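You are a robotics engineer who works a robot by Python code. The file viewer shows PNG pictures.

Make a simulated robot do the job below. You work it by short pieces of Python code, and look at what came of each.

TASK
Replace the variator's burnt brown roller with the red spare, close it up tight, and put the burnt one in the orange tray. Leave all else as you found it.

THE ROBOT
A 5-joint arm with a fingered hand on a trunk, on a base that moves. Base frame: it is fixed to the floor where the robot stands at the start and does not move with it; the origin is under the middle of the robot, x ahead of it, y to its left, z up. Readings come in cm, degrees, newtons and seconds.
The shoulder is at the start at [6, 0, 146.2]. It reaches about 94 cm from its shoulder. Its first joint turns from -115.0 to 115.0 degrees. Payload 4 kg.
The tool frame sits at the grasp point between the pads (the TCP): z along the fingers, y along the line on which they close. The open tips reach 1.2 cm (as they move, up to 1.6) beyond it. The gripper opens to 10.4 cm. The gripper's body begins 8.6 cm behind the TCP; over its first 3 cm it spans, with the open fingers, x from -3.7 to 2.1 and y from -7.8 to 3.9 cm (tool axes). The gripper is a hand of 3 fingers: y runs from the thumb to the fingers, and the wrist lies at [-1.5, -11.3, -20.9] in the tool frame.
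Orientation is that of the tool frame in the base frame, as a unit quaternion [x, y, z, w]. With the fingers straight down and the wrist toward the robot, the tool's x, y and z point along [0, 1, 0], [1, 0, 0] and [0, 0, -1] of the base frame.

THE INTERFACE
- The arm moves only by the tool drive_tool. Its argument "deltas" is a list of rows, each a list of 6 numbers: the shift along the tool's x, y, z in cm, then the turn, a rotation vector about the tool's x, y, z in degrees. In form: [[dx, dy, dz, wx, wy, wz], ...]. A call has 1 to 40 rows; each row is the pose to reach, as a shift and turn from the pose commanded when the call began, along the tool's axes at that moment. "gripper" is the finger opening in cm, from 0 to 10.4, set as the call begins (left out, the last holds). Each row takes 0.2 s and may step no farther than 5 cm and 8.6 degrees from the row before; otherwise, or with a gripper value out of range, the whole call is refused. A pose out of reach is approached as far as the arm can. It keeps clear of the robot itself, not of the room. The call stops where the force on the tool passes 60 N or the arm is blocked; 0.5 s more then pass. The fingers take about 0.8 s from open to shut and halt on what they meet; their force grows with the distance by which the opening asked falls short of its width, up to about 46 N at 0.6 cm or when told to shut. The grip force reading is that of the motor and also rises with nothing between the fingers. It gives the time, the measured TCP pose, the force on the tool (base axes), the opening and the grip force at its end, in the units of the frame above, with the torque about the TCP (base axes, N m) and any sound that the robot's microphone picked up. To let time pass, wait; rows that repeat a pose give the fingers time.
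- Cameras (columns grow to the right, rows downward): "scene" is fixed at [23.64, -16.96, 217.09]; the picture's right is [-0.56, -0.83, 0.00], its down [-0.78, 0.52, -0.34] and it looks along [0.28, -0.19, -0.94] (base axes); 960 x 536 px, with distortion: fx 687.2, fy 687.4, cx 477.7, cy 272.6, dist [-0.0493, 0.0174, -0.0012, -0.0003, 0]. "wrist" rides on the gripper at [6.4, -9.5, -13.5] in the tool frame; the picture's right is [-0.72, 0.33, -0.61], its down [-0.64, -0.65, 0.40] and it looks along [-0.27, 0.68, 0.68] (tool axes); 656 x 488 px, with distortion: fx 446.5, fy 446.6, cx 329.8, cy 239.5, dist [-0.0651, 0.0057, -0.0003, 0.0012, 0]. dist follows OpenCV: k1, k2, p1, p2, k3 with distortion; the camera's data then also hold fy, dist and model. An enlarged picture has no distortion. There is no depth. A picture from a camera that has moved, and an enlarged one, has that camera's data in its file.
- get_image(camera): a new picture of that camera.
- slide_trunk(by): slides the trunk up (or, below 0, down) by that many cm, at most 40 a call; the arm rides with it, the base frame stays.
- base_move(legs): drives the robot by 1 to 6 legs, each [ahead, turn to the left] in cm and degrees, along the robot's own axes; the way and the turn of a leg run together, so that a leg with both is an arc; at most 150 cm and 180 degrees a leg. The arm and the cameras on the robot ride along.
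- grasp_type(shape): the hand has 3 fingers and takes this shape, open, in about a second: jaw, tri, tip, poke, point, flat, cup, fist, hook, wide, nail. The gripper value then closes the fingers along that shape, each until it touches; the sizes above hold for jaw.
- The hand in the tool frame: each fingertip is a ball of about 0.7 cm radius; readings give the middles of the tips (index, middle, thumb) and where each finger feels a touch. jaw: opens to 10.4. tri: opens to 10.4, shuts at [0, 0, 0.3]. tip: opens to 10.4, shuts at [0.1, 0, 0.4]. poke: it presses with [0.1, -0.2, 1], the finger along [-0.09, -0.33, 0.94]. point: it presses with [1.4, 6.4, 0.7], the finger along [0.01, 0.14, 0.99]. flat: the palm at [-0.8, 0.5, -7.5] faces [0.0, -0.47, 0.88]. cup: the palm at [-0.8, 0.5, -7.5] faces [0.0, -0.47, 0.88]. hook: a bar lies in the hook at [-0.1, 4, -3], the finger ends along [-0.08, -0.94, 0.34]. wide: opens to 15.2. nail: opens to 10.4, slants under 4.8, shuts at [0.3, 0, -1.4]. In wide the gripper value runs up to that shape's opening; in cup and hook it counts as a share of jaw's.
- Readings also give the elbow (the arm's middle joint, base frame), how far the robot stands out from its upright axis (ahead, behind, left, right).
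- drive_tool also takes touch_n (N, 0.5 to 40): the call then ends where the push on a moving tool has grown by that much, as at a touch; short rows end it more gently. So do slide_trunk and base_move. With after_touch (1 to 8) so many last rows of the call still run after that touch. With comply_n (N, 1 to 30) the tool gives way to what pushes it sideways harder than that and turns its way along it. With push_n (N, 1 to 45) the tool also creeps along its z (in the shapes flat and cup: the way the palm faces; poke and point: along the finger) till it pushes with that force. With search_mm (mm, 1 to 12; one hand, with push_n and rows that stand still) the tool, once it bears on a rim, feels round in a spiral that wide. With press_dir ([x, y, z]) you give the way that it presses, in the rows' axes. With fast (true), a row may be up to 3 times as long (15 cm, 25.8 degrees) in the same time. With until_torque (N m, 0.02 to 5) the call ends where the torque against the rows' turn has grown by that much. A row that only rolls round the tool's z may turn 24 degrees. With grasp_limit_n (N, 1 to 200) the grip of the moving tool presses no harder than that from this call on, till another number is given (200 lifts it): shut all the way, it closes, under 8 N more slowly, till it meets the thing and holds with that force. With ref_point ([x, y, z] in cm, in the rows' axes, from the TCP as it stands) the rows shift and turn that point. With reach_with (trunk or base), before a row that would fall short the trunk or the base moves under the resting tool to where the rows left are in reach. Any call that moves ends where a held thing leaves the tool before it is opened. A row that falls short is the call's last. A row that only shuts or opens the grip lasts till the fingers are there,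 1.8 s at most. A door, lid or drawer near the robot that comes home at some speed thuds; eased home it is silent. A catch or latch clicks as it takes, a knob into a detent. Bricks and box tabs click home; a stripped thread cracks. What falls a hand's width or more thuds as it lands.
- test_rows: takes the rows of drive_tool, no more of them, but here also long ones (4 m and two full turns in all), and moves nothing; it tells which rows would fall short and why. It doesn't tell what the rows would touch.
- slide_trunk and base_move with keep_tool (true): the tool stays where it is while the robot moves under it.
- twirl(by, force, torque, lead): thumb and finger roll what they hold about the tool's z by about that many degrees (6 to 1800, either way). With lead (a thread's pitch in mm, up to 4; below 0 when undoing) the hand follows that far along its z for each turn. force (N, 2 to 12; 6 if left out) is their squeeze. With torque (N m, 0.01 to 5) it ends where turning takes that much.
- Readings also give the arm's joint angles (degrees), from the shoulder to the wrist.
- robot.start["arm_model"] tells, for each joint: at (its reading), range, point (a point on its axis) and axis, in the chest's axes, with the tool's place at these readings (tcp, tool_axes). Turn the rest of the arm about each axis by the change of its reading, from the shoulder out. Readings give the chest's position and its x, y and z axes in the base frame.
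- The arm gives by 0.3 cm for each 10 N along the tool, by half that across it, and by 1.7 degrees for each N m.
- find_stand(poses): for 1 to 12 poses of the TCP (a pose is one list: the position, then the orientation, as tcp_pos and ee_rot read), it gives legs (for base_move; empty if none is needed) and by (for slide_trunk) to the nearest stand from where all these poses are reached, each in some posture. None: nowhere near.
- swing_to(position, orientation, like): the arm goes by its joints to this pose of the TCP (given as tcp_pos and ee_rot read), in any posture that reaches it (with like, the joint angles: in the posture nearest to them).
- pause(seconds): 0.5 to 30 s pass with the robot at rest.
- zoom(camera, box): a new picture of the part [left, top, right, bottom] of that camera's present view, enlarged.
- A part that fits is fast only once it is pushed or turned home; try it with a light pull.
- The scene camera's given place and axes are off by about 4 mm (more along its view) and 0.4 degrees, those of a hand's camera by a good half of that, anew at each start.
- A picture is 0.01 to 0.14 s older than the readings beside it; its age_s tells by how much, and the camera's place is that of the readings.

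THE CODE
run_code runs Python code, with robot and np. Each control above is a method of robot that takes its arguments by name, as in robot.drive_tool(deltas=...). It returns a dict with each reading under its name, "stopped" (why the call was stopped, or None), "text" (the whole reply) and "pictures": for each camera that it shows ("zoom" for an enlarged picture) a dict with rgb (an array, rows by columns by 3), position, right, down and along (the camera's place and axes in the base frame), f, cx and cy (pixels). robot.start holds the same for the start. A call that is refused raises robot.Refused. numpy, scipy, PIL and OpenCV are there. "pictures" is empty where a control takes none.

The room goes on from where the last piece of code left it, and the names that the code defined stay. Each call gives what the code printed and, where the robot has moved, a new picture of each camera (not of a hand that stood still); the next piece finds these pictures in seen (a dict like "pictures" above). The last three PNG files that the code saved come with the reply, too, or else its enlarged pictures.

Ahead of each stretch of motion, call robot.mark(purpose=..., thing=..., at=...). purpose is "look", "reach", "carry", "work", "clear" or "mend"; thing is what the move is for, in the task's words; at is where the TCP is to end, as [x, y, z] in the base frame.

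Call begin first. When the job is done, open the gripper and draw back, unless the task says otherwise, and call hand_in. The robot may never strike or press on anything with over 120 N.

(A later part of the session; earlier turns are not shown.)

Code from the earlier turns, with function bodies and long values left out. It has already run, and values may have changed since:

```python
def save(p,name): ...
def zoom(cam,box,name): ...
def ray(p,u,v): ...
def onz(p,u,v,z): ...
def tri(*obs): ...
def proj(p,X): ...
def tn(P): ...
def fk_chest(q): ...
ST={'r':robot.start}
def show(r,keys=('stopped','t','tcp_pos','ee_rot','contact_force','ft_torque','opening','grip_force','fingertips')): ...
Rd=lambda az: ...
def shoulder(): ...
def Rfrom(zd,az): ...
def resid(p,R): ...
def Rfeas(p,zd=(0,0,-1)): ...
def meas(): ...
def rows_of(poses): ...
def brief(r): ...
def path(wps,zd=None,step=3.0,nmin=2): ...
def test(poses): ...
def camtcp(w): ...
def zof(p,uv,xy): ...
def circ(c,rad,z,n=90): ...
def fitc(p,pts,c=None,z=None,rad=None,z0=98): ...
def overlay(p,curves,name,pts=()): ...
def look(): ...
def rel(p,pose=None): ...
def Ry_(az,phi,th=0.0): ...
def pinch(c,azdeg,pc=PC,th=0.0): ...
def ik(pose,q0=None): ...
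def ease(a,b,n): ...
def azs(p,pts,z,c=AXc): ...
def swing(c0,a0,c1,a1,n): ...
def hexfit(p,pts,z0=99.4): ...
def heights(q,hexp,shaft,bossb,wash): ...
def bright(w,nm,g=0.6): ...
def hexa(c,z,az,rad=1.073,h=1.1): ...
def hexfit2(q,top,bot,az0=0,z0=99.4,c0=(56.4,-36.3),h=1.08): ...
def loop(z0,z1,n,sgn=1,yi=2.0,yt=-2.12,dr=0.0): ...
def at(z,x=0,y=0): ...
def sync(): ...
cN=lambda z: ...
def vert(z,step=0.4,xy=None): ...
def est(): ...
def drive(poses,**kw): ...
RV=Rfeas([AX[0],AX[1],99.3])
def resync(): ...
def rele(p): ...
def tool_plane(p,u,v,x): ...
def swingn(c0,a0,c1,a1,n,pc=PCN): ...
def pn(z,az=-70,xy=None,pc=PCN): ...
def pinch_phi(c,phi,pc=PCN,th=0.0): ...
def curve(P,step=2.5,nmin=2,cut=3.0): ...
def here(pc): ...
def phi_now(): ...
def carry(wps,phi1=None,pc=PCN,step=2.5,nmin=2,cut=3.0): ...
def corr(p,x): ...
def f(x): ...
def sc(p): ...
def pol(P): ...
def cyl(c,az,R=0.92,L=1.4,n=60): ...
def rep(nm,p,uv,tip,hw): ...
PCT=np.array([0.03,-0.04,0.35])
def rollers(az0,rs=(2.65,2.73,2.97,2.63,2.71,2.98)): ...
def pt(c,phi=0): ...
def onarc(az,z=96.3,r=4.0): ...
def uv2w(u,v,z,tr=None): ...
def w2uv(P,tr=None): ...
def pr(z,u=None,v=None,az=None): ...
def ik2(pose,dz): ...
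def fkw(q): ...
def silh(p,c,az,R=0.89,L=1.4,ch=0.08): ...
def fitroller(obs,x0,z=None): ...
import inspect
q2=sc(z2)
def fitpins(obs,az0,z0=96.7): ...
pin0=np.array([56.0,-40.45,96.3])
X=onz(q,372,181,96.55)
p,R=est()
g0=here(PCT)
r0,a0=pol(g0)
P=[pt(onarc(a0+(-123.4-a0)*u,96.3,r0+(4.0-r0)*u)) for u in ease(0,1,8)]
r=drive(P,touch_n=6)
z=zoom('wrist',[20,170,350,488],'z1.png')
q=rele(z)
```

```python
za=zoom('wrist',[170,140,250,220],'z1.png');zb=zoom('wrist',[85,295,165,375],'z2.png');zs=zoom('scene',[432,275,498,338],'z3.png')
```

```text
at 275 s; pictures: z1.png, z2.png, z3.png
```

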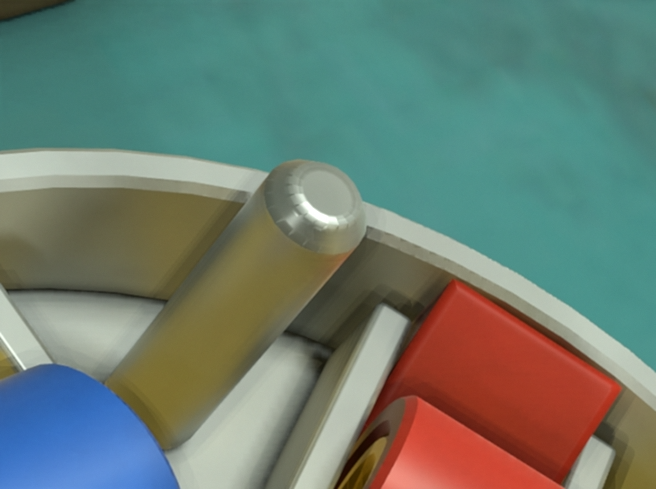

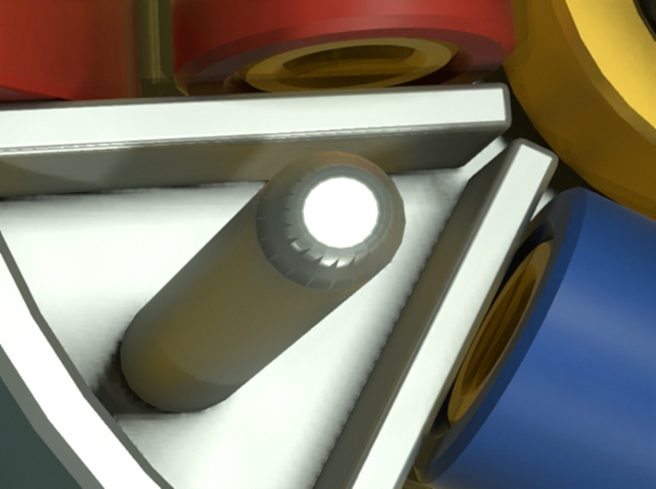

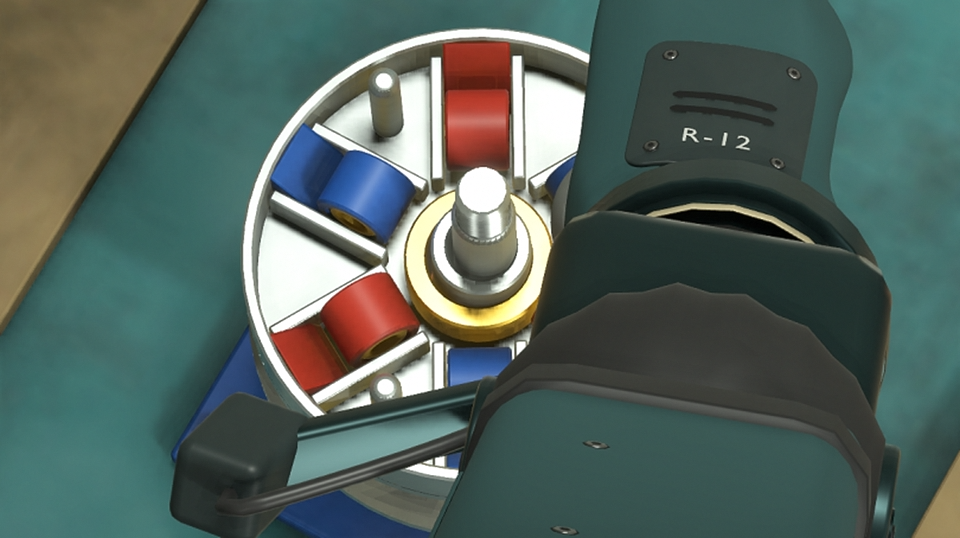

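```python
qa,qb,qs=rele(za),rele(zb),sc(zs)
print('shaft',onz(qs,484,189,99.6))
for zt in (96.55,96.65):
    for nm,(P1,P2) in (('wrist',(onz(qa,327,192,zt),onz(qb,341,212,zt))),('scene',(onz(qs,384,80,zt),onz(qs,385,386,zt)))):
        m=(P1+P2)/2;d=(P2-P1)[:2];L=np.linalg.norm(d);n=np.array([-d[1],d[0]])/L
        c=m[:2]+n*L/2/np.sqrt(3);print(zt,nm,P1,P2,'r',L/np.sqrt(3),'centre',c,'az',np.degrees(np.arctan2(*(P1[:2]-c)[::-1])))
```

```text
shaft [ 56.42 -36.35  99.6 ]
96.55 wrist [ 60.68 -36.56  96.55] [ 54.82 -32.75  96.55] r 4.033542380408694 centre [ 56.65 -36.35] az -2.983742950544102
96.55 scene [ 60.56 -36.42  96.55] [ 54.76 -32.65  96.55] r 3.997980070088664 centre [ 56.57 -36.21] az -3.0083459669777435
96.65 wrist [ 60.61 -36.5   96.65] [ 54.79 -32.72  96.65] r 4.003699503971743 centre [ 56.61 -36.29] az -2.9837429505440873
96.65 scene [ 60.53 -36.41  96.65] [ 54.73 -32.64  96.65] r 3.994675838257846 centre [ 56.54 -36.2 ] az -3.0083459669778794
at 275 s; pictures: none, as the robot has not moved
```

```python
g=here(PCT);d=np.array([-0.2,-0.16,0])
r=drive([pt(g+d*0.5),pt(g+d),pt(g+d),pt(g+d)])
zs=zoom('scene',[432,275,498,338],'z3.png')
```

```text
t 275.4 tcp [ 53.69 -40.04  96.41] z [-0.002, -0.001, -1.0] yaz -43.7 F [-1.2, -1.2, -0.1] T [0.0, -0.03, -0.01] open 0.15 grip 6.3
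    mean force: [-0.65, -2.22, 0.08]
    fingertips: [[0.0, 0.73, 0.36], [-0.92, -0.28, -5.76], [-0.1, -0.67, 0.15]]
    touch: [[0.36, 0.28, 0.33], -, [0.24, -0.28, 0.2]]
    joint angles: [45.5, 49.7, 0.0, 102.9, 0.0, -9.6, -0.3]
    joints allow a turn about the tool's z of: [0.0, 0.0]
    stops so far: 1
    cmd [ 54.09 -39.85  96.65] est-cmd [-0.08 -0.06 -0.02] F tool [-2.05  1.07 -0.08]
at 275 s; pictures: scene, wrist, z3.png
```

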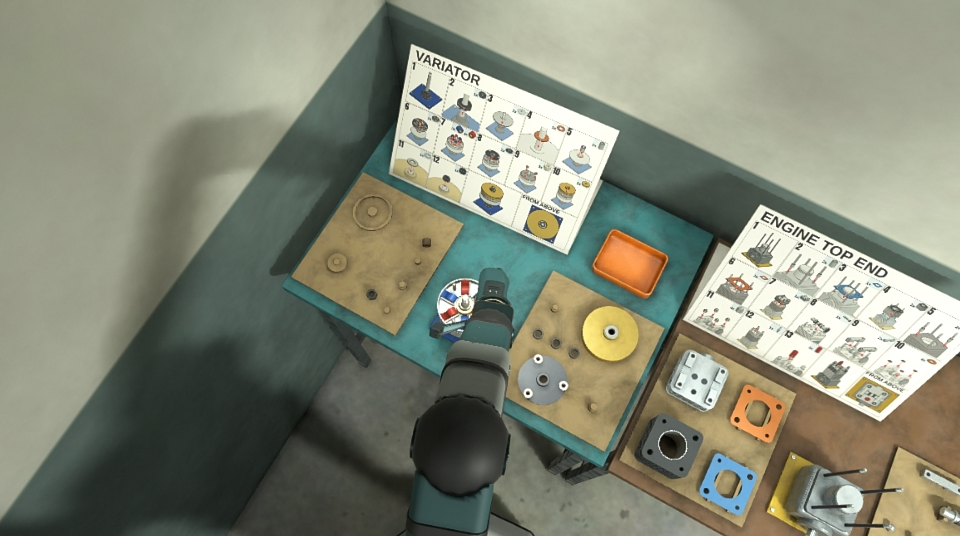

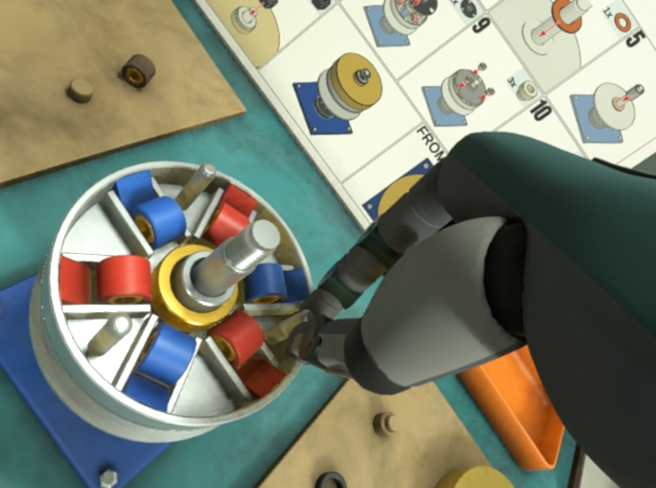

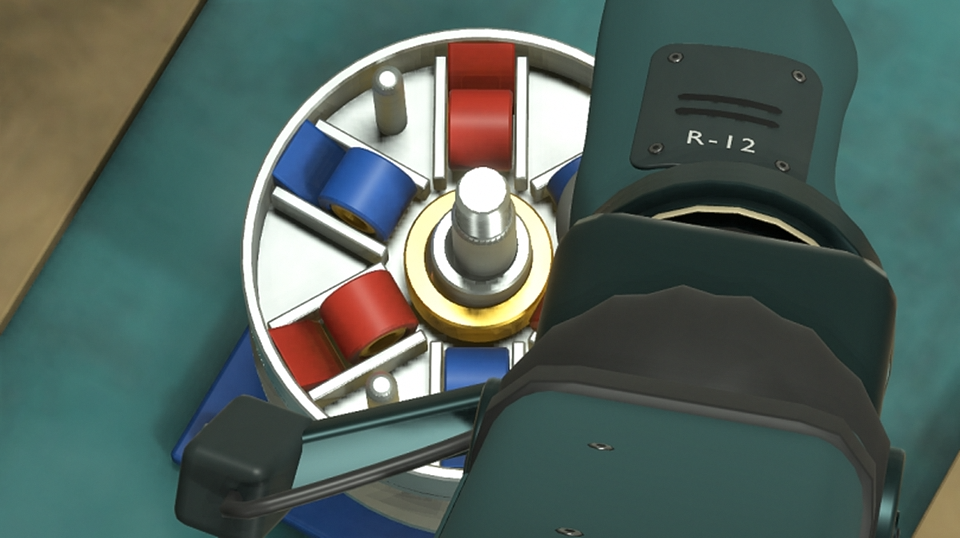

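```python
robot.mark(purpose='mend',thing='variator sheave (centre it by its guide pin)',at=pt([54.26,-39.67,96.25])[0].tolist())
g=here(PCT);g1=np.array([54.36,-39.53,96.25])
r=drive([pt(g),pt((g+g1)/2),pt(g1),pt(g1)],gripper=1.0)
r=drive([ST['cmd']],gripper=0,grasp_limit_n=6)
zs=zoom('scene',[432,275,498,338],'z3.png')
```

```text
t 277.0 tcp [ 54.1  -39.64  96.46] z [-0.001, 0.002, -1.0] yaz -43.6 F [-0.8, -0.3, 0.2] T [0.01, 0.0, 0.0] open 1.03 grip 0.1
    fingertips: [[0.07, 1.18, 0.42], [-0.94, -0.25, -4.78], [0.02, -1.38, 0.25]]
    joint angles: [45.0, 49.9, 0.0, 102.7, 0.0, -9.4, 0.0]
    joints allow a turn about the tool's z of: [0.0, 0.0]
    stops so far: 1
    cmd [ 54.37 -39.58  96.6 ] est-cmd [ 0.    0.06 -0.11] F tool [-0.77 -0.37 -0.2 ]
t 278.1 tcp [ 54.11 -39.64  96.47] z [-0.001, 0.002, -1.0] yaz -43.6 F [0.3, 0.9, 0.0] T [0.04, 0.03, -0.01] open 0.1 grip 5.8
    mean force: [-0.01, -0.04, 0.08]
    fingertips: [[0.1, 0.63, 0.5], [-0.8, -0.23, -5.08], [0.0, -1.01, 0.34]]
    touch: [[0.05, 0.23, 0.51], -, [-0.09, -0.4, 0.3]]
    joint angles: [45.0, 49.9, 0.0, 102.7, 0.0, -9.4, 0.0]
    joints allow a turn about the tool's z of: [0.0, 0.0]
    stops so far: 1
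    cmd [ 54.37 -39.58  96.6 ] est-cmd [ 0.    0.06 -0.11] F tool [-0.04  0.02 -0.08]
at 278 s; pictures: scene, wrist, z3.png
```

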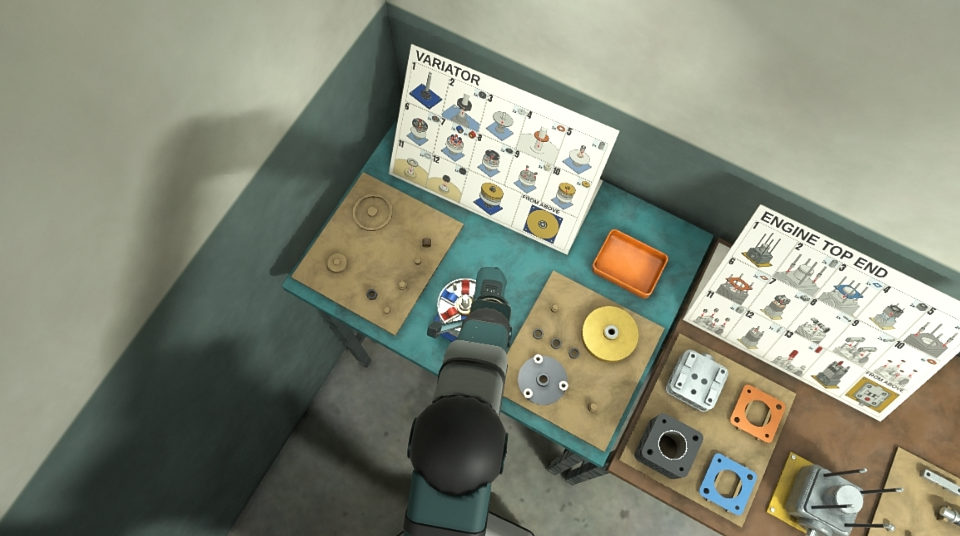

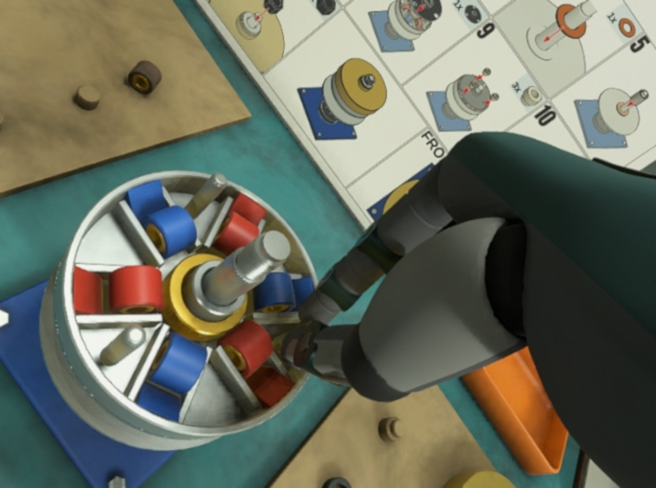

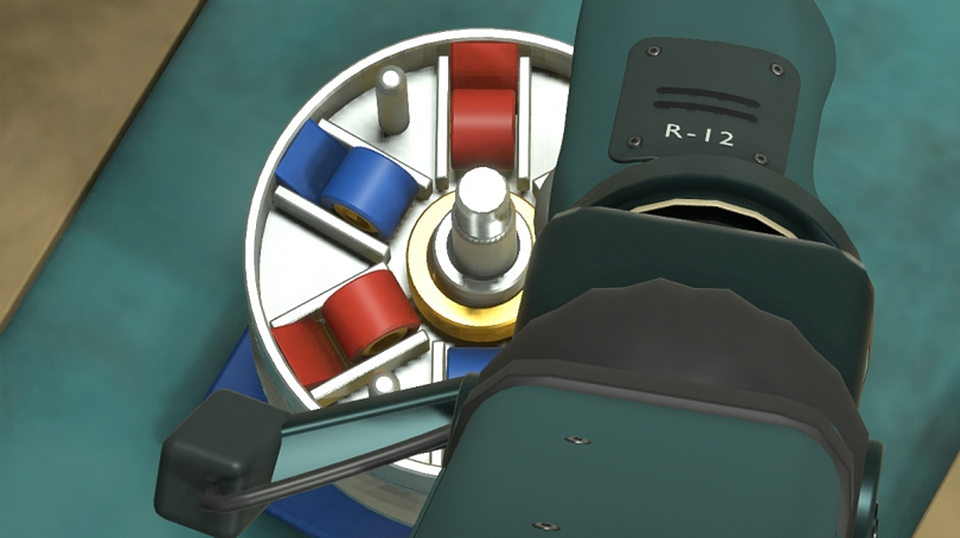

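```python
def sheave(qs,u1,u2,zt=96.6):
    P1,P2=onz(qs,*u1,zt),onz(qs,*u2,zt);m=(P1+P2)/2;d=(P2-P1)[:2];L=np.linalg.norm(d);n=np.array([-d[1],d[0]])/L
    c=m[:2]+n*L/2/np.sqrt(3);az=np.degrees(np.arctan2(*(P1[:2]-c)[::-1]));print('r',round(L/np.sqrt(3),3),'centre',c,'az',round(az,1));return c,az
qs=sc(zs);c,az=sheave(qs,(391,78),(384,383))
sl=[(434,250),(484,203),(532,250),(484,294)]
print('shaft top',onz(qs,484,189,99.6))
```

```text
r 3.984 centre [ 56.53 -36.26] az -4.5
shaft top [ 56.42 -36.35  99.6 ]
at 278 s; pictures: none, as the robot has not moved
```

```python
g=here(PCT);d=np.array([0.01,-0.15,0])
r=drive([pt(g+d*0.6),pt(g+d),pt(g+d)])
g=here(PCT)
robot.mark(purpose='clear',thing='guide pin of the variator',at=pt(g+[0,0,2.2])[0].tolist())
r=drive([pt(g),pt(g),pt(g+[0,0,0.3]),pt(g+[0,0,1.0]),pt(g+[0,0,1.8]),pt(g+[0,0,2.2])],gripper=1.3)
zs=zoom('scene',[432,275,498,338],'z3.png')
```

```text
t 279.1 tcp [ 54.07 -39.73  96.38] z [-0.003, 0.001, -1.0] yaz -43.7 F [-0.2, 0.2, 0.6] T [0.0, -0.01, 0.0] open 0.02 grip 6.0
    fingertips: [[0.1, 0.63, 0.5], [-0.75, -0.35, -5.81], [0.0, -1.01, 0.34]]
    touch: [[-0.01, 0.14, 0.47], -, [-0.12, -0.41, 0.3]]
    joint angles: [45.1, 49.9, 0.0, 102.6, 0.0, -9.4, -0.1]
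    joints allow a turn about the tool's z of: [0.0, 0.0]
    stops so far: 1
    cmd [ 54.38 -39.73  96.6 ] est-cmd [-0.02  0.07 -0.05] F tool [ 0.01 -0.28 -0.6 ]
t 281.4 tcp [ 54.03 -39.8   98.58] z [-0.003, 0.001, -1.0] yaz -43.7 F [0.3, -0.6, 0.0] T [0.01, -0.03, -0.03] open 1.26 grip 0.0
    fingertips: [[0.0, 1.34, 0.36], [-0.87, -0.47, -4.63], [0.01, -1.47, 0.25]]
    joint angles: [45.2, 47.0, 0.0, 103.4, 0.0, -7.3, -0.1]
    joints allow a turn about the tool's z of: [0.0, 0.0]
    stops so far: 1
    cmd [ 54.38 -39.73  98.8 ] est-cmd [-0.03 -0.06 -0.1 ] F tool [-0.23  0.63  0.  ]
at 281 s; pictures: scene, wrist, z3.png
```

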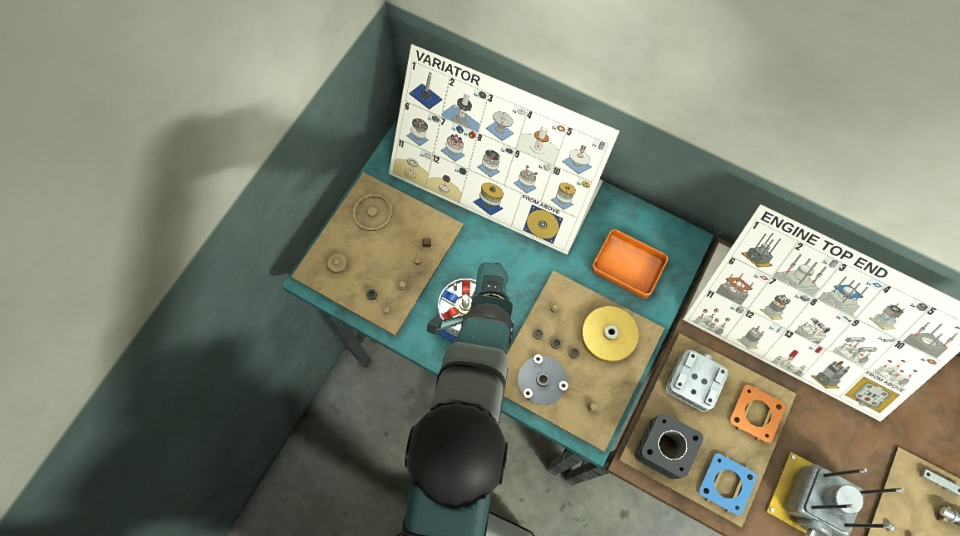

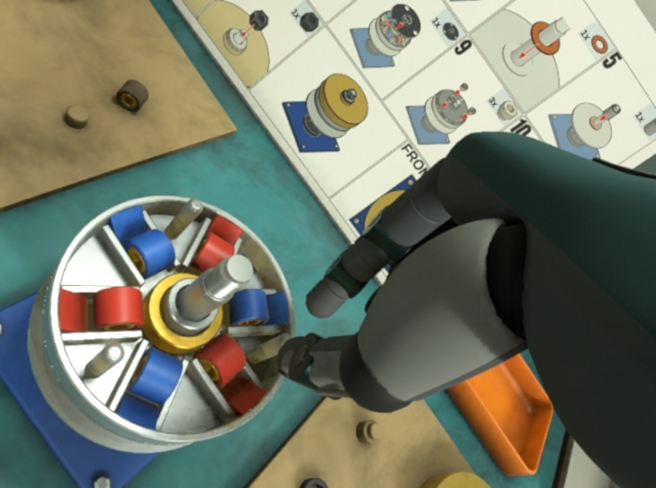

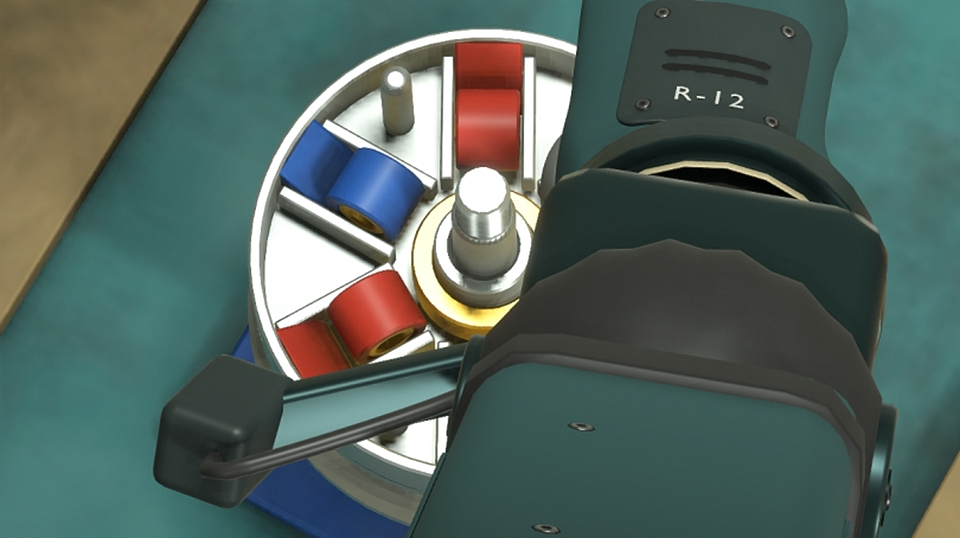

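```python
PH=np.array([37.9,-41.57])
robot.mark(purpose='reach',thing='ramp plate',at=[PH[0],PH[1],87.4])
r=drive(path([[51,-41,100.5],[PH[0],PH[1],97],[PH[0],PH[1],92.0]],step=2.6))
r=robot.grasp_type(shape='tri');ST['r']=r;brief(r)
zs=zoom('scene',[432,275,498,338],'z3.png')
z=zoom('wrist',[140,240,380,480],'z1.png')
```

```text
t 284.5 tcp [ 37.61 -41.63  91.86] z [0.001, 0.002, -1.0] yaz -58.6 F [0.0, 0.9, 0.5] T [-0.01, -0.03, -0.03] open 1.26 grip 0.2
    fingertips: [[0.0, 1.34, 0.36], [-0.87, -0.47, -4.63], [0.01, -1.47, 0.25]]
    joint angles: [59.8, 50.3, 0.0, 119.1, 0.0, -26.4, 0.1]
    joints allow a turn about the tool's z of: [0.0, 0.0]
    stops so far: 1
    cmd [ 37.9  -41.57  92.  ] est-cmd [ 0.02  0.01 -0.07] F tool [ 0.47 -0.77 -0.5 ]
t 285.4 tcp [ 37.62 -41.65  91.87] z [0.001, 0.002, -1.0] yaz -58.6 F [0.6, 0.0, 0.5] T [0.0, -0.03, 0.01] open 9.92 grip 0.0
    fingertips: [[0.9, 5.71, 0.27], [-1.01, 5.4, 0.44], [-0.01, -5.81, 0.19]]
    joint angles: [59.8, 50.3, 0.0, 119.1, 0.0, -26.4, 0.1]
    stops so far: 1
at 285 s; pictures: scene, wrist, z3.png, z1.png
```

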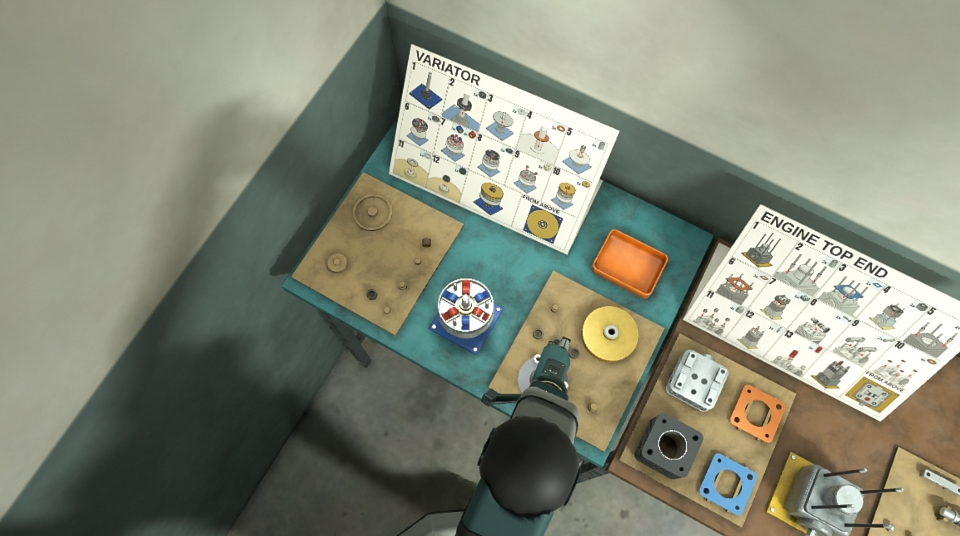

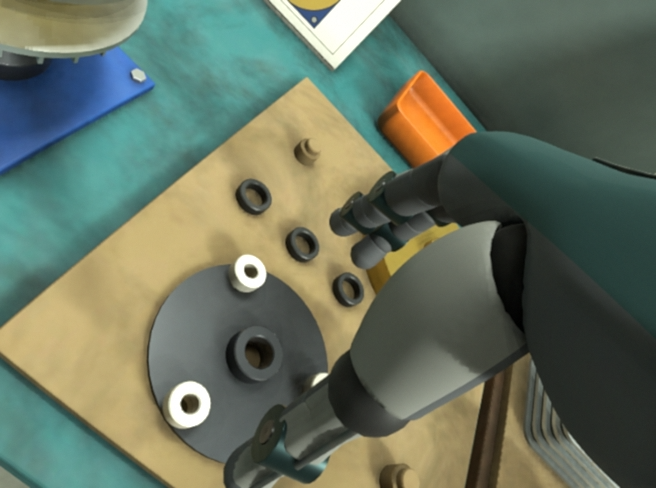

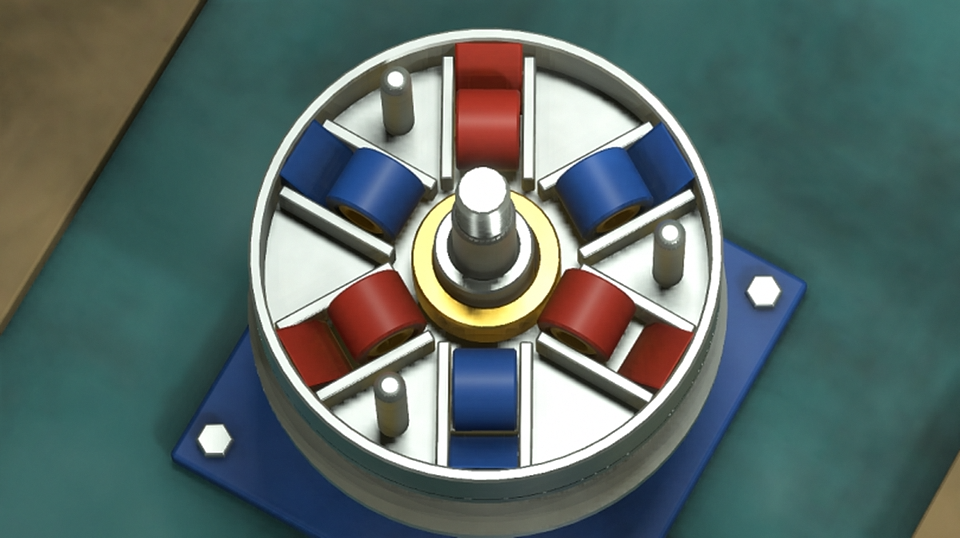

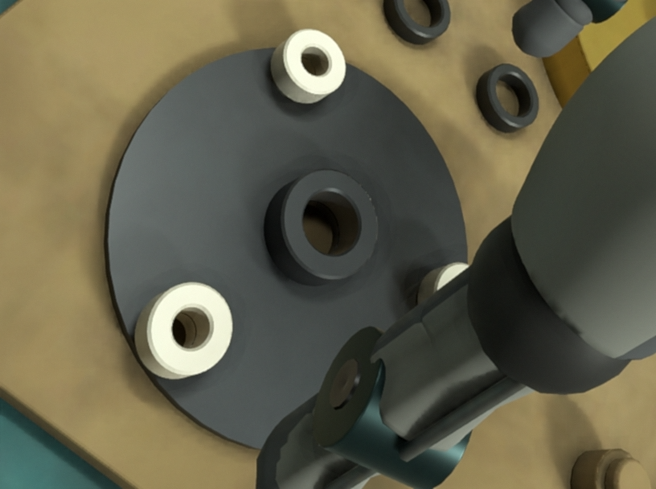

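```python
qs=sc(zs);PN=np.array([onz(qs,u,v,96.6) for u,v in [(396,78),(670,232),(390,384)]]);m=PN.mean(0)
print('pins centre',m,[(round(float(np.linalg.norm((b-m)[:2])),2),round(float(np.degrees(np.arctan2(*(b-m)[1::-1]))),1)) for b in PN])
q=rele(z)
hin=[(303,222),(331,190),(361,222),(332,255),(311,199),(353,200),(353,245),(311,245)]
hout=[(281,225),(328,170),(378,225),(330,281),(295,186),(363,186),(364,264),(295,264)]
for zz in (87.3,87.45,87.6): print(zz,fitc(q,hin,z=zz),fitc(q,hout,z=zz))
print('tri',tri([(q,331,223),(q2,485,261)]) if False else '')
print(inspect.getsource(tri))
pl=[(108,230),(125,150),(175,85),(240,52),(400,100),(445,160),(467,235),(120,315),(200,425),(250,447)]
for zz in (86.3,86.45): print(fitc(q,pl,z=zz))
```

```text
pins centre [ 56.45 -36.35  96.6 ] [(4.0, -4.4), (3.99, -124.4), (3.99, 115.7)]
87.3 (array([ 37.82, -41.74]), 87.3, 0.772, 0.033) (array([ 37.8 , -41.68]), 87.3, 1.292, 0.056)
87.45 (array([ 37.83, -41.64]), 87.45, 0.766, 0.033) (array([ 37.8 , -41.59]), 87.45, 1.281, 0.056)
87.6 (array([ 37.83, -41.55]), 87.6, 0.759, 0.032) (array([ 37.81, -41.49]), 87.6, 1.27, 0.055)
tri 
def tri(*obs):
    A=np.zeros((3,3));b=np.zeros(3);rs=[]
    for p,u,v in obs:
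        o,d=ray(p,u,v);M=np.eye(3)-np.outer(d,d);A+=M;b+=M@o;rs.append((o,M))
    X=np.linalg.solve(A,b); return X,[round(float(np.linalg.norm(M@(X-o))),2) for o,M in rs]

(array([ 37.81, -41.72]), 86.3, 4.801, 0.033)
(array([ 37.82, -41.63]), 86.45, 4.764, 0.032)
at 285 s; pictures: none, as the robot has not moved
```

```python
PH=np.array([37.83,-41.6])
def ph_(z): p=np.r_[PH,z];return (p,Rfeas(p))
robot.mark(purpose='reach',thing='ramp plate',at=[PH[0],PH[1],87.42])
r=drive([ph_(z) for z in (91.8,91.3,90.6,89.9,89.3,88.8,88.4,88.1,87.85,87.7,87.55,87.45)],gripper=3.1,touch_n=5)
z=zoom('wrist',[200,220,420,440],'z1.png');bright(z,'z1.png')
```

```text
t 288.2 tcp [ 37.45 -41.65  87.28] z [0.001, 0.002, -1.0] yaz -58.6 F [-0.7, 0.3, 0.5] T [0.02, 0.0, 0.02] open 3.2 grip 0.1
    fingertips: [[0.78, 2.26, 0.4], [-0.92, 2.33, 0.42], [-0.04, -2.4, 0.29]]
    joint angles: [59.9, 57.8, 0.0, 115.3, 0.0, -30.1, 0.0]
    joints allow a turn about the tool's z of: [0.0, 0.0]
    stops so far: 1
    cmd [ 37.83 -41.6   87.45] est-cmd [ 0.   -0.    0.01] F tool [-0.44 -0.62 -0.5 ]
at 288 s; pictures: scene, wrist, z1.png
```

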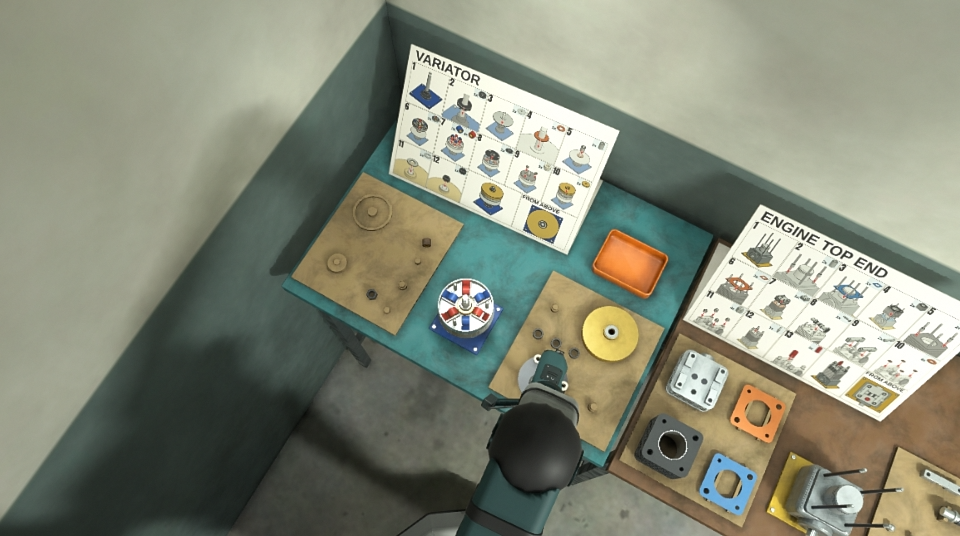

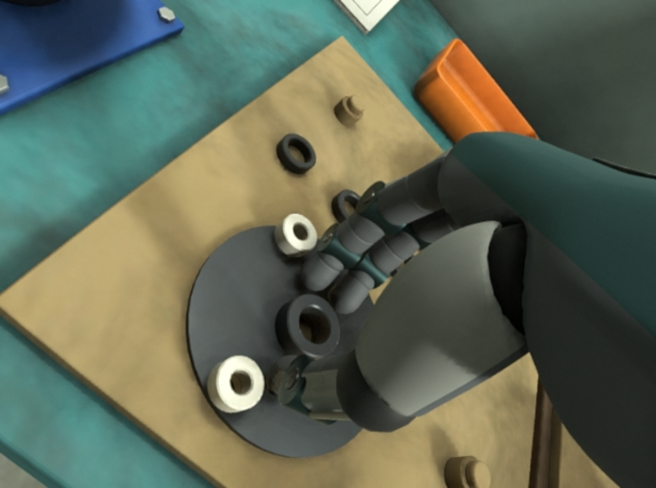

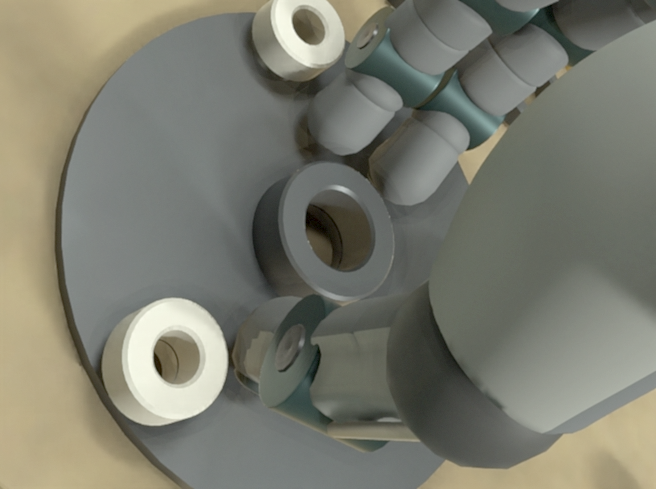

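```python
qn=rele(z)
print(tri((q,331,223),(qn,339,228)),tri((q,315,61),(qn,307,25)),tri((q,192,328),(qn,177,355)))
r=drive([ph_(z) for z in (87.35,87.25,87.15,87.05)],touch_n=3.5)
```

```text
(array([ 37.84, -41.62,  87.41]), [0.02, 0.02]) (array([ 41.6 , -43.19,  87.34]), [0.03, 0.03]) (array([ 37.29, -37.7 ,  87.42]), [0.03, 0.03])
t 289.4 tcp [ 37.49 -41.67  87.26] z [0.001, 0.002, -1.0] yaz -58.6 F [0.2, -0.4, 0.8] T [0.0, -0.02, 0.03] open 3.22 grip 0.1
    fingertips: [[0.9, 2.23, 0.39], [-0.92, 2.33, 0.42], [-0.04, -2.4, 0.29]]
    touch: [-, -, [0.43, -2.78, 1.2]]
    joint angles: [59.9, 57.9, 0.0, 115.2, 0.0, -30.1, 0.0]
    joints allow a turn about the tool's z of: [0.0, 0.0]
    stops so far: 1
    stopped in row 3: the force on the tool changed by as much as was asked; the commanded pose now lies on the row's line, as far along as the tool got
    cmd [ 37.83 -41.6   87.41] est-cmd [ 0.02 -0.02  0.  ] F tool [-0.04  0.45 -0.8 ]
at 289 s; pictures: scene, wrist
```

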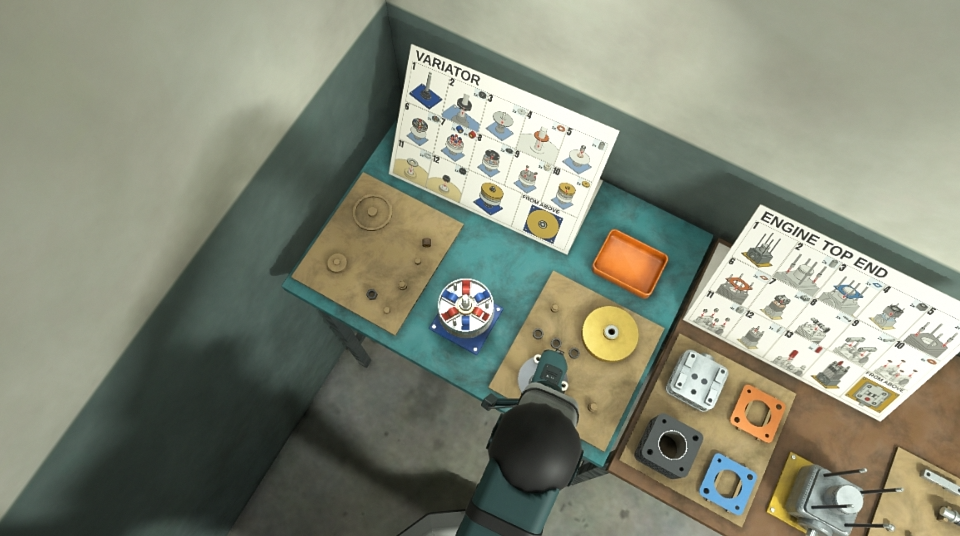

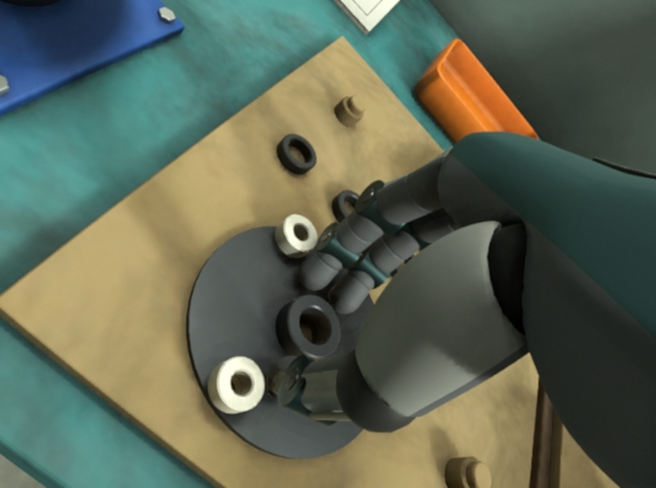

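```python
r=drive([ph_(87.28)],gripper=0,grasp_limit_n=22)
z=zoom('wrist',[170,200,430,460],'z1.png');bright(z,'z1.png')
```

```text
t 290.0 tcp [ 37.51 -41.66  87.33] z [0.001, 0.002, -1.0] yaz -58.6 F [1.5, -0.5, 4.2] T [0.02, 0.02, -0.02] open 2.21 grip 0.0
    fingertips: [[0.93, 1.68, 0.4], [-0.88, 1.8, 0.39], [0.03, -2.01, 0.26]]
    touch: [[0.82, 1.68, 1.03], [-0.45, 1.09, 0.43], [0.15, -2.15, 1.13]]
    joint angles: [59.9, 57.9, 0.0, 115.1, 0.0, -30.0, 0.0]
    joints allow a turn about the tool's z of: [0.0, 0.0]
    stops so far: 1
    cmd [ 37.83 -41.6   87.28] est-cmd [ 0.05 -0.07  0.14] F tool [ 1.02  1.21 -4.2 ]
at 290 s; pictures: scene, wrist, z1.png
```

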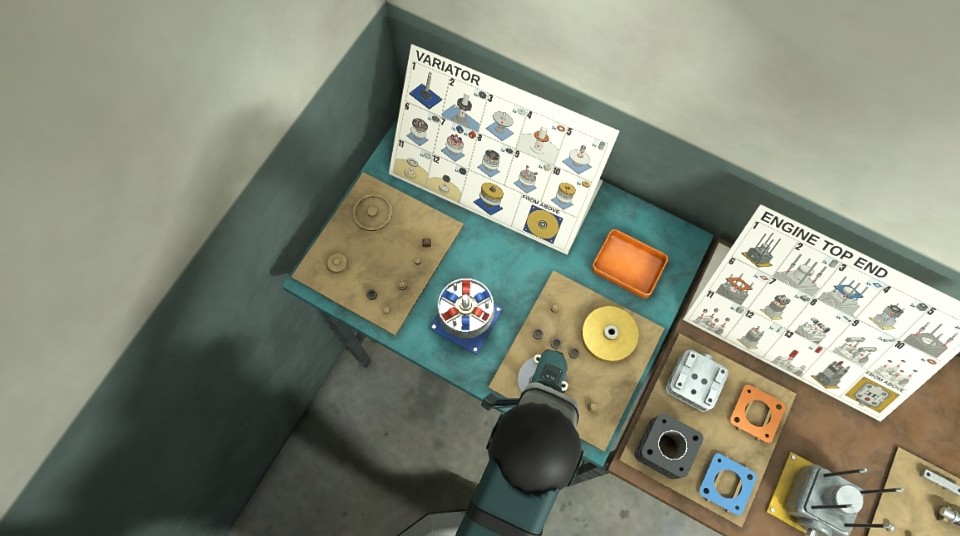

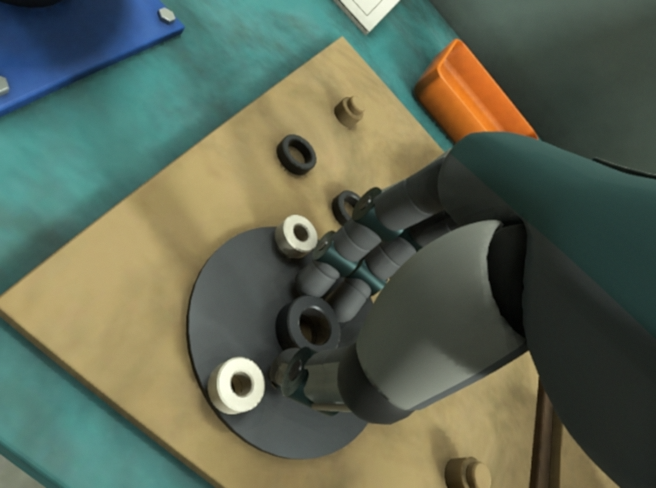

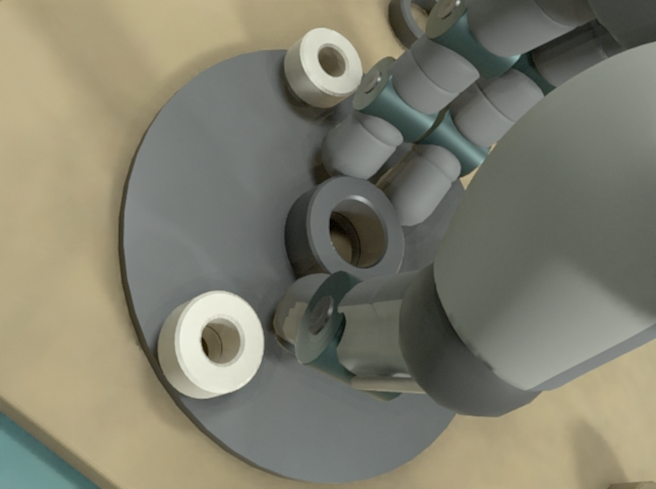

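```python
r=drive([ph_(87.28)]*3,gripper=0,grasp_limit_n=22)
if r['grip_force']>15:
    robot.mark(purpose='carry',thing='ramp plate',at=at(96.9)[0].tolist())
    r=drive([ph_(z) for z in (87.45,87.7,88.1,88.7,89.4,90.0,90.3)])
z=zoom('wrist',[170,200,430,460],'z1.png');bright(z,'z1.png')
```

```text
t 290.9 tcp [ 37.47 -41.72  87.28] z [0.002, -0.001, -1.0] yaz -58.4 F [0.1, -0.5, 2.8] T [-0.07, -0.03, -0.02] open 1.63 grip 21.5
    mean force: [-0.21, 0.24, 4.36]
    fingertips: [[1.04, 1.42, 0.37], [-0.86, 1.5, 0.45], [0.15, -1.54, 0.34]]
    touch: [[0.56, 1.19, 0.53], [-0.46, 1.14, 0.51], [0.06, -1.21, 0.27]]
    joint angles: [59.9, 58.0, 0.0, 115.2, 0.0, -30.3, 0.0]
    joints allow a turn about the tool's z of: [0.0, 0.0]
    stops so far: 1
    cmd [ 37.83 -41.6   87.28] est-cmd [ 0.02 -0.02  0.08] F tool [-0.05 -0.31 -4.36]
t 292.5 tcp [ 37.54 -41.75  90.1 ] z [0.0, 0.0, -1.0] yaz -58.6 F [-0.8, -0.7, -1.7] T [-0.01, 0.01, 0.02] open 1.54 grip 22.0
    fingertips: [[0.98, 1.57, 0.46], [-0.86, 1.5, 0.45], [0.1, -1.63, 0.17]]
    touch: [[0.72, 1.2, 0.4], [-0.48, 1.25, 0.5], [0.13, -1.13, 0.32]]
    joint angles: [59.9, 53.0, 0.0, 117.8, 0.0, -27.8, 0.0]
    joints allow a turn about the tool's z of: [0.0, 0.0]
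    stops so far: 1
    cmd [ 37.83 -41.6   90.3 ] est-cmd [ 0.02 -0.03  0.03] F tool [-1.05  0.18  1.7 ]
at 293 s; pictures: scene, wrist, z1.png
```

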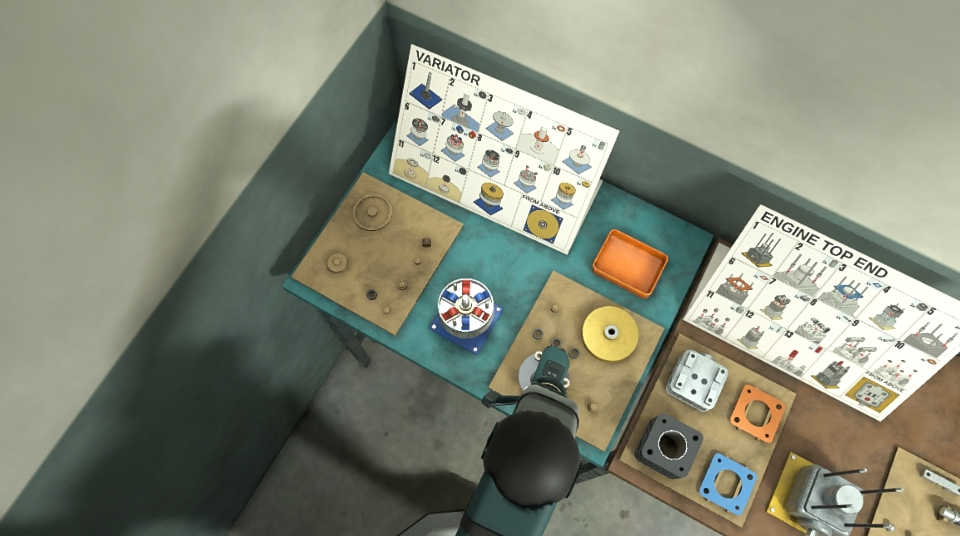

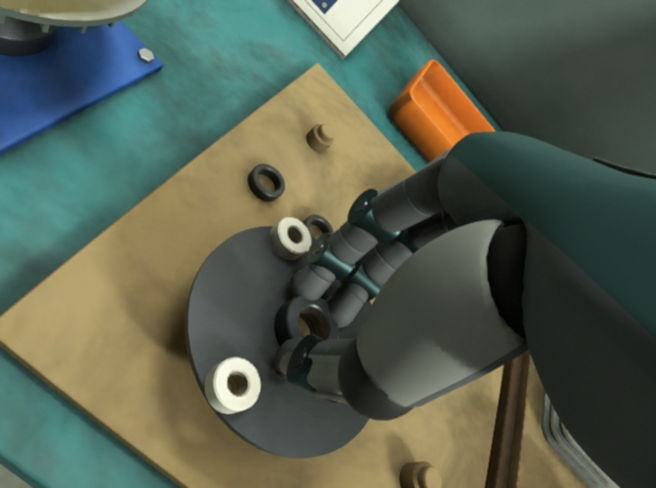

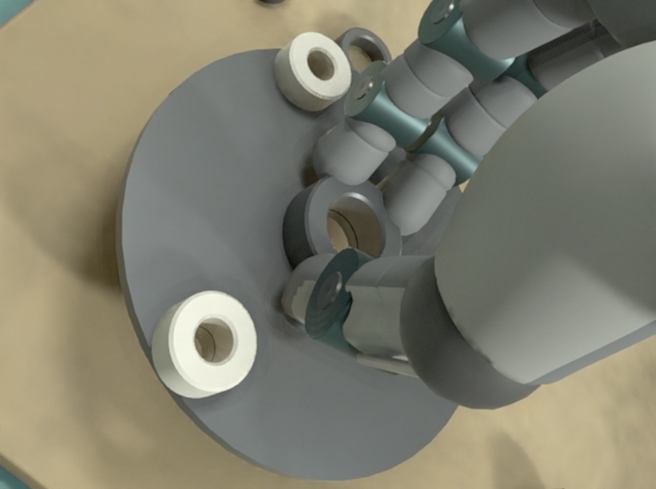

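```python
def intool(pic,u,v,zt):
    q=rel(pic,(np.zeros(3),np.eye(3)));return onz(q,u,v,zt)
qt=rel(z,(np.zeros(3),np.eye(3)))
pl=[(121,205),(129,160),(152,110),(190,71),(235,52),(270,49),(127,280),(145,340),(240,451),(300,474),(345,477),(400,462),(440,428)]
for zt in (1.05,1.15,1.25): print('plate',zt,fitc(qt,pl,z=zt))
hin=[(327,222),(332,202),(353,192),(375,205),(385,235)]
for zt in (0.0,0.1): print('hub',zt,fitc(qt,hin,z=zt,rad=0.77))
for zt in (0.2,0.3,0.4):
    b1,b2=onz(qt,321,64,zt),onz(qt,214,340,zt);m=(b1+b2)/2;d=(b2-b1)[:2];L=np.linalg.norm(d);n=np.array([d[1],-d[0]])/L
    c=m[:2]+n*L/2/np.sqrt(3);print(zt,b1,b2,'r',L/np.sqrt(3),'c',c,'az at variator',np.degrees(np.arctan2(*(RV@np.r_[b1[:2]-c,0])[1::-1])))
```

```text
plate 1.05 (array([0.06, 0.03]), 1.05, 4.73, 0.077)
plate 1.15 (array([0.01, 0.1 ]), 1.15, 4.762, 0.078)
plate 1.25 (array([-0.03,  0.17]), 1.25, 4.795, 0.078)
hub 0.0 (array([0.06, 0.04]), 0.0, 0.77, 0.012)
hub 0.1 (array([0.01, 0.11]), 0.1, 0.77, 0.005)
0.2 [2.49 3.08 0.2 ] [ 1.61 -3.65  0.2 ] r 3.9158952621416674 c [ 0.11 -0.03] az at variator -2.404637490829
0.3 [2.47 3.17 0.3 ] [ 1.58 -3.6   0.3 ] r 3.9444784392375922 c [0.07 0.04] az at variator -2.404637490828997
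0.4 [2.44 3.26 0.4 ] [ 1.54 -3.56  0.4 ] r 3.973061616333518 c [0.02 0.11] az at variator -2.4046374908290025
at 293 s; pictures: none, as the robot has not moved
```

```python
PPL=np.array([0.02,0.1,1.15]);SXY=np.array([56.47,-36.33]);PAZ=-41.4
def pp(z,xy=None,az=None):   # z: height of the plate's top face
    xy=SXY if xy is None else xy
    return pinch([xy[0],xy[1],z],PAZ if az is None else az,PPL)[0]
ps,ph=pinch([SXY[0],SXY[1],100.8],PAZ,PPL);print(ph)
g=here(PPL)
P=carry([[g[0],g[1],96],[45,-39.6,102.3],[SXY[0],SXY[1],102.3],[SXY[0],SXY[1],100.8]],phi1=ph,pc=PPL,step=1.9,cut=2.5)
for p,R in P: c=p+R@PPL;print(np.round(c,1),pol(c)[0],end=' | ')
r=drive(P)
z=zoom('wrist',[120,200,420,488],'z1.png');bright(z,'z1.png')
```

```text
1.0087200321826941
[ 37.9 -41.7  89.3] 19.34 | [ 37.9 -41.7  89.8] 19.34 | [ 37.9 -41.7  90.5] 19.34 | [ 37.9 -41.7  91.4] 19.34 | [ 37.9 -41.7  92.6] 19.3 | [ 38.1 -41.6  93.9] 19.14 | [ 38.5 -41.5  95.4] 18.7 | [ 39.3 -41.3  96.8] 17.88 | [ 40.4 -41.   98.1] 16.77 | [ 41.6 -40.6  99.3] 15.44 | [ 43.1 -40.2 100.4] 13.95 | [ 44.7 -39.7 101.2] 12.3 | [ 46.3 -39.2 101.8] 10.56 | [ 48.  -38.7 102.1] 8.79 | [ 49.7 -38.3 102.3] 7.07 | [ 51.3 -37.8 102.3] 5.44 | [ 52.7 -37.4 102.3] 3.93 | [ 54.  -37.  102.2] 2.58 | [ 55.1 -36.7 102.1] 1.42 | [ 56.  -36.5 101.9] 0.49 | [ 56.4 -36.3 101.4] 0.05 | [ 56.5 -36.3 101. ] 0.03 | [ 56.5 -36.3 100.8] 0.03 | t 297.6 tcp [ 56.05 -36.41 101.76] z [0.014, 0.013, -1.0] yaz -41.4 F [-0.2, -0.9, -2.0] T [0.01, 0.01, 0.01] open 1.62 grip 22.1
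    fingertips: [[0.74, 1.41, 0.4], [-0.89, 1.47, 0.35], [0.02, -1.54, 0.2]]
    touch: [[0.56, 1.19, 0.35], [-0.49, 1.21, 0.39], [-0.01, -1.23, 0.23]]
    joint angles: [41.5, 42.0, 0.0, 106.2, 0.0, -5.2, 1.7]
    joints allow a turn about the tool's z of: [0.0, 0.0]
    stops so far: 1
    cmd [ 56.37 -36.29 101.95] est-cmd [-0.   -0.03 -0.07] F tool [-0.84  0.45  1.99]
at 298 s; pictures: scene, wrist, z1.png
```

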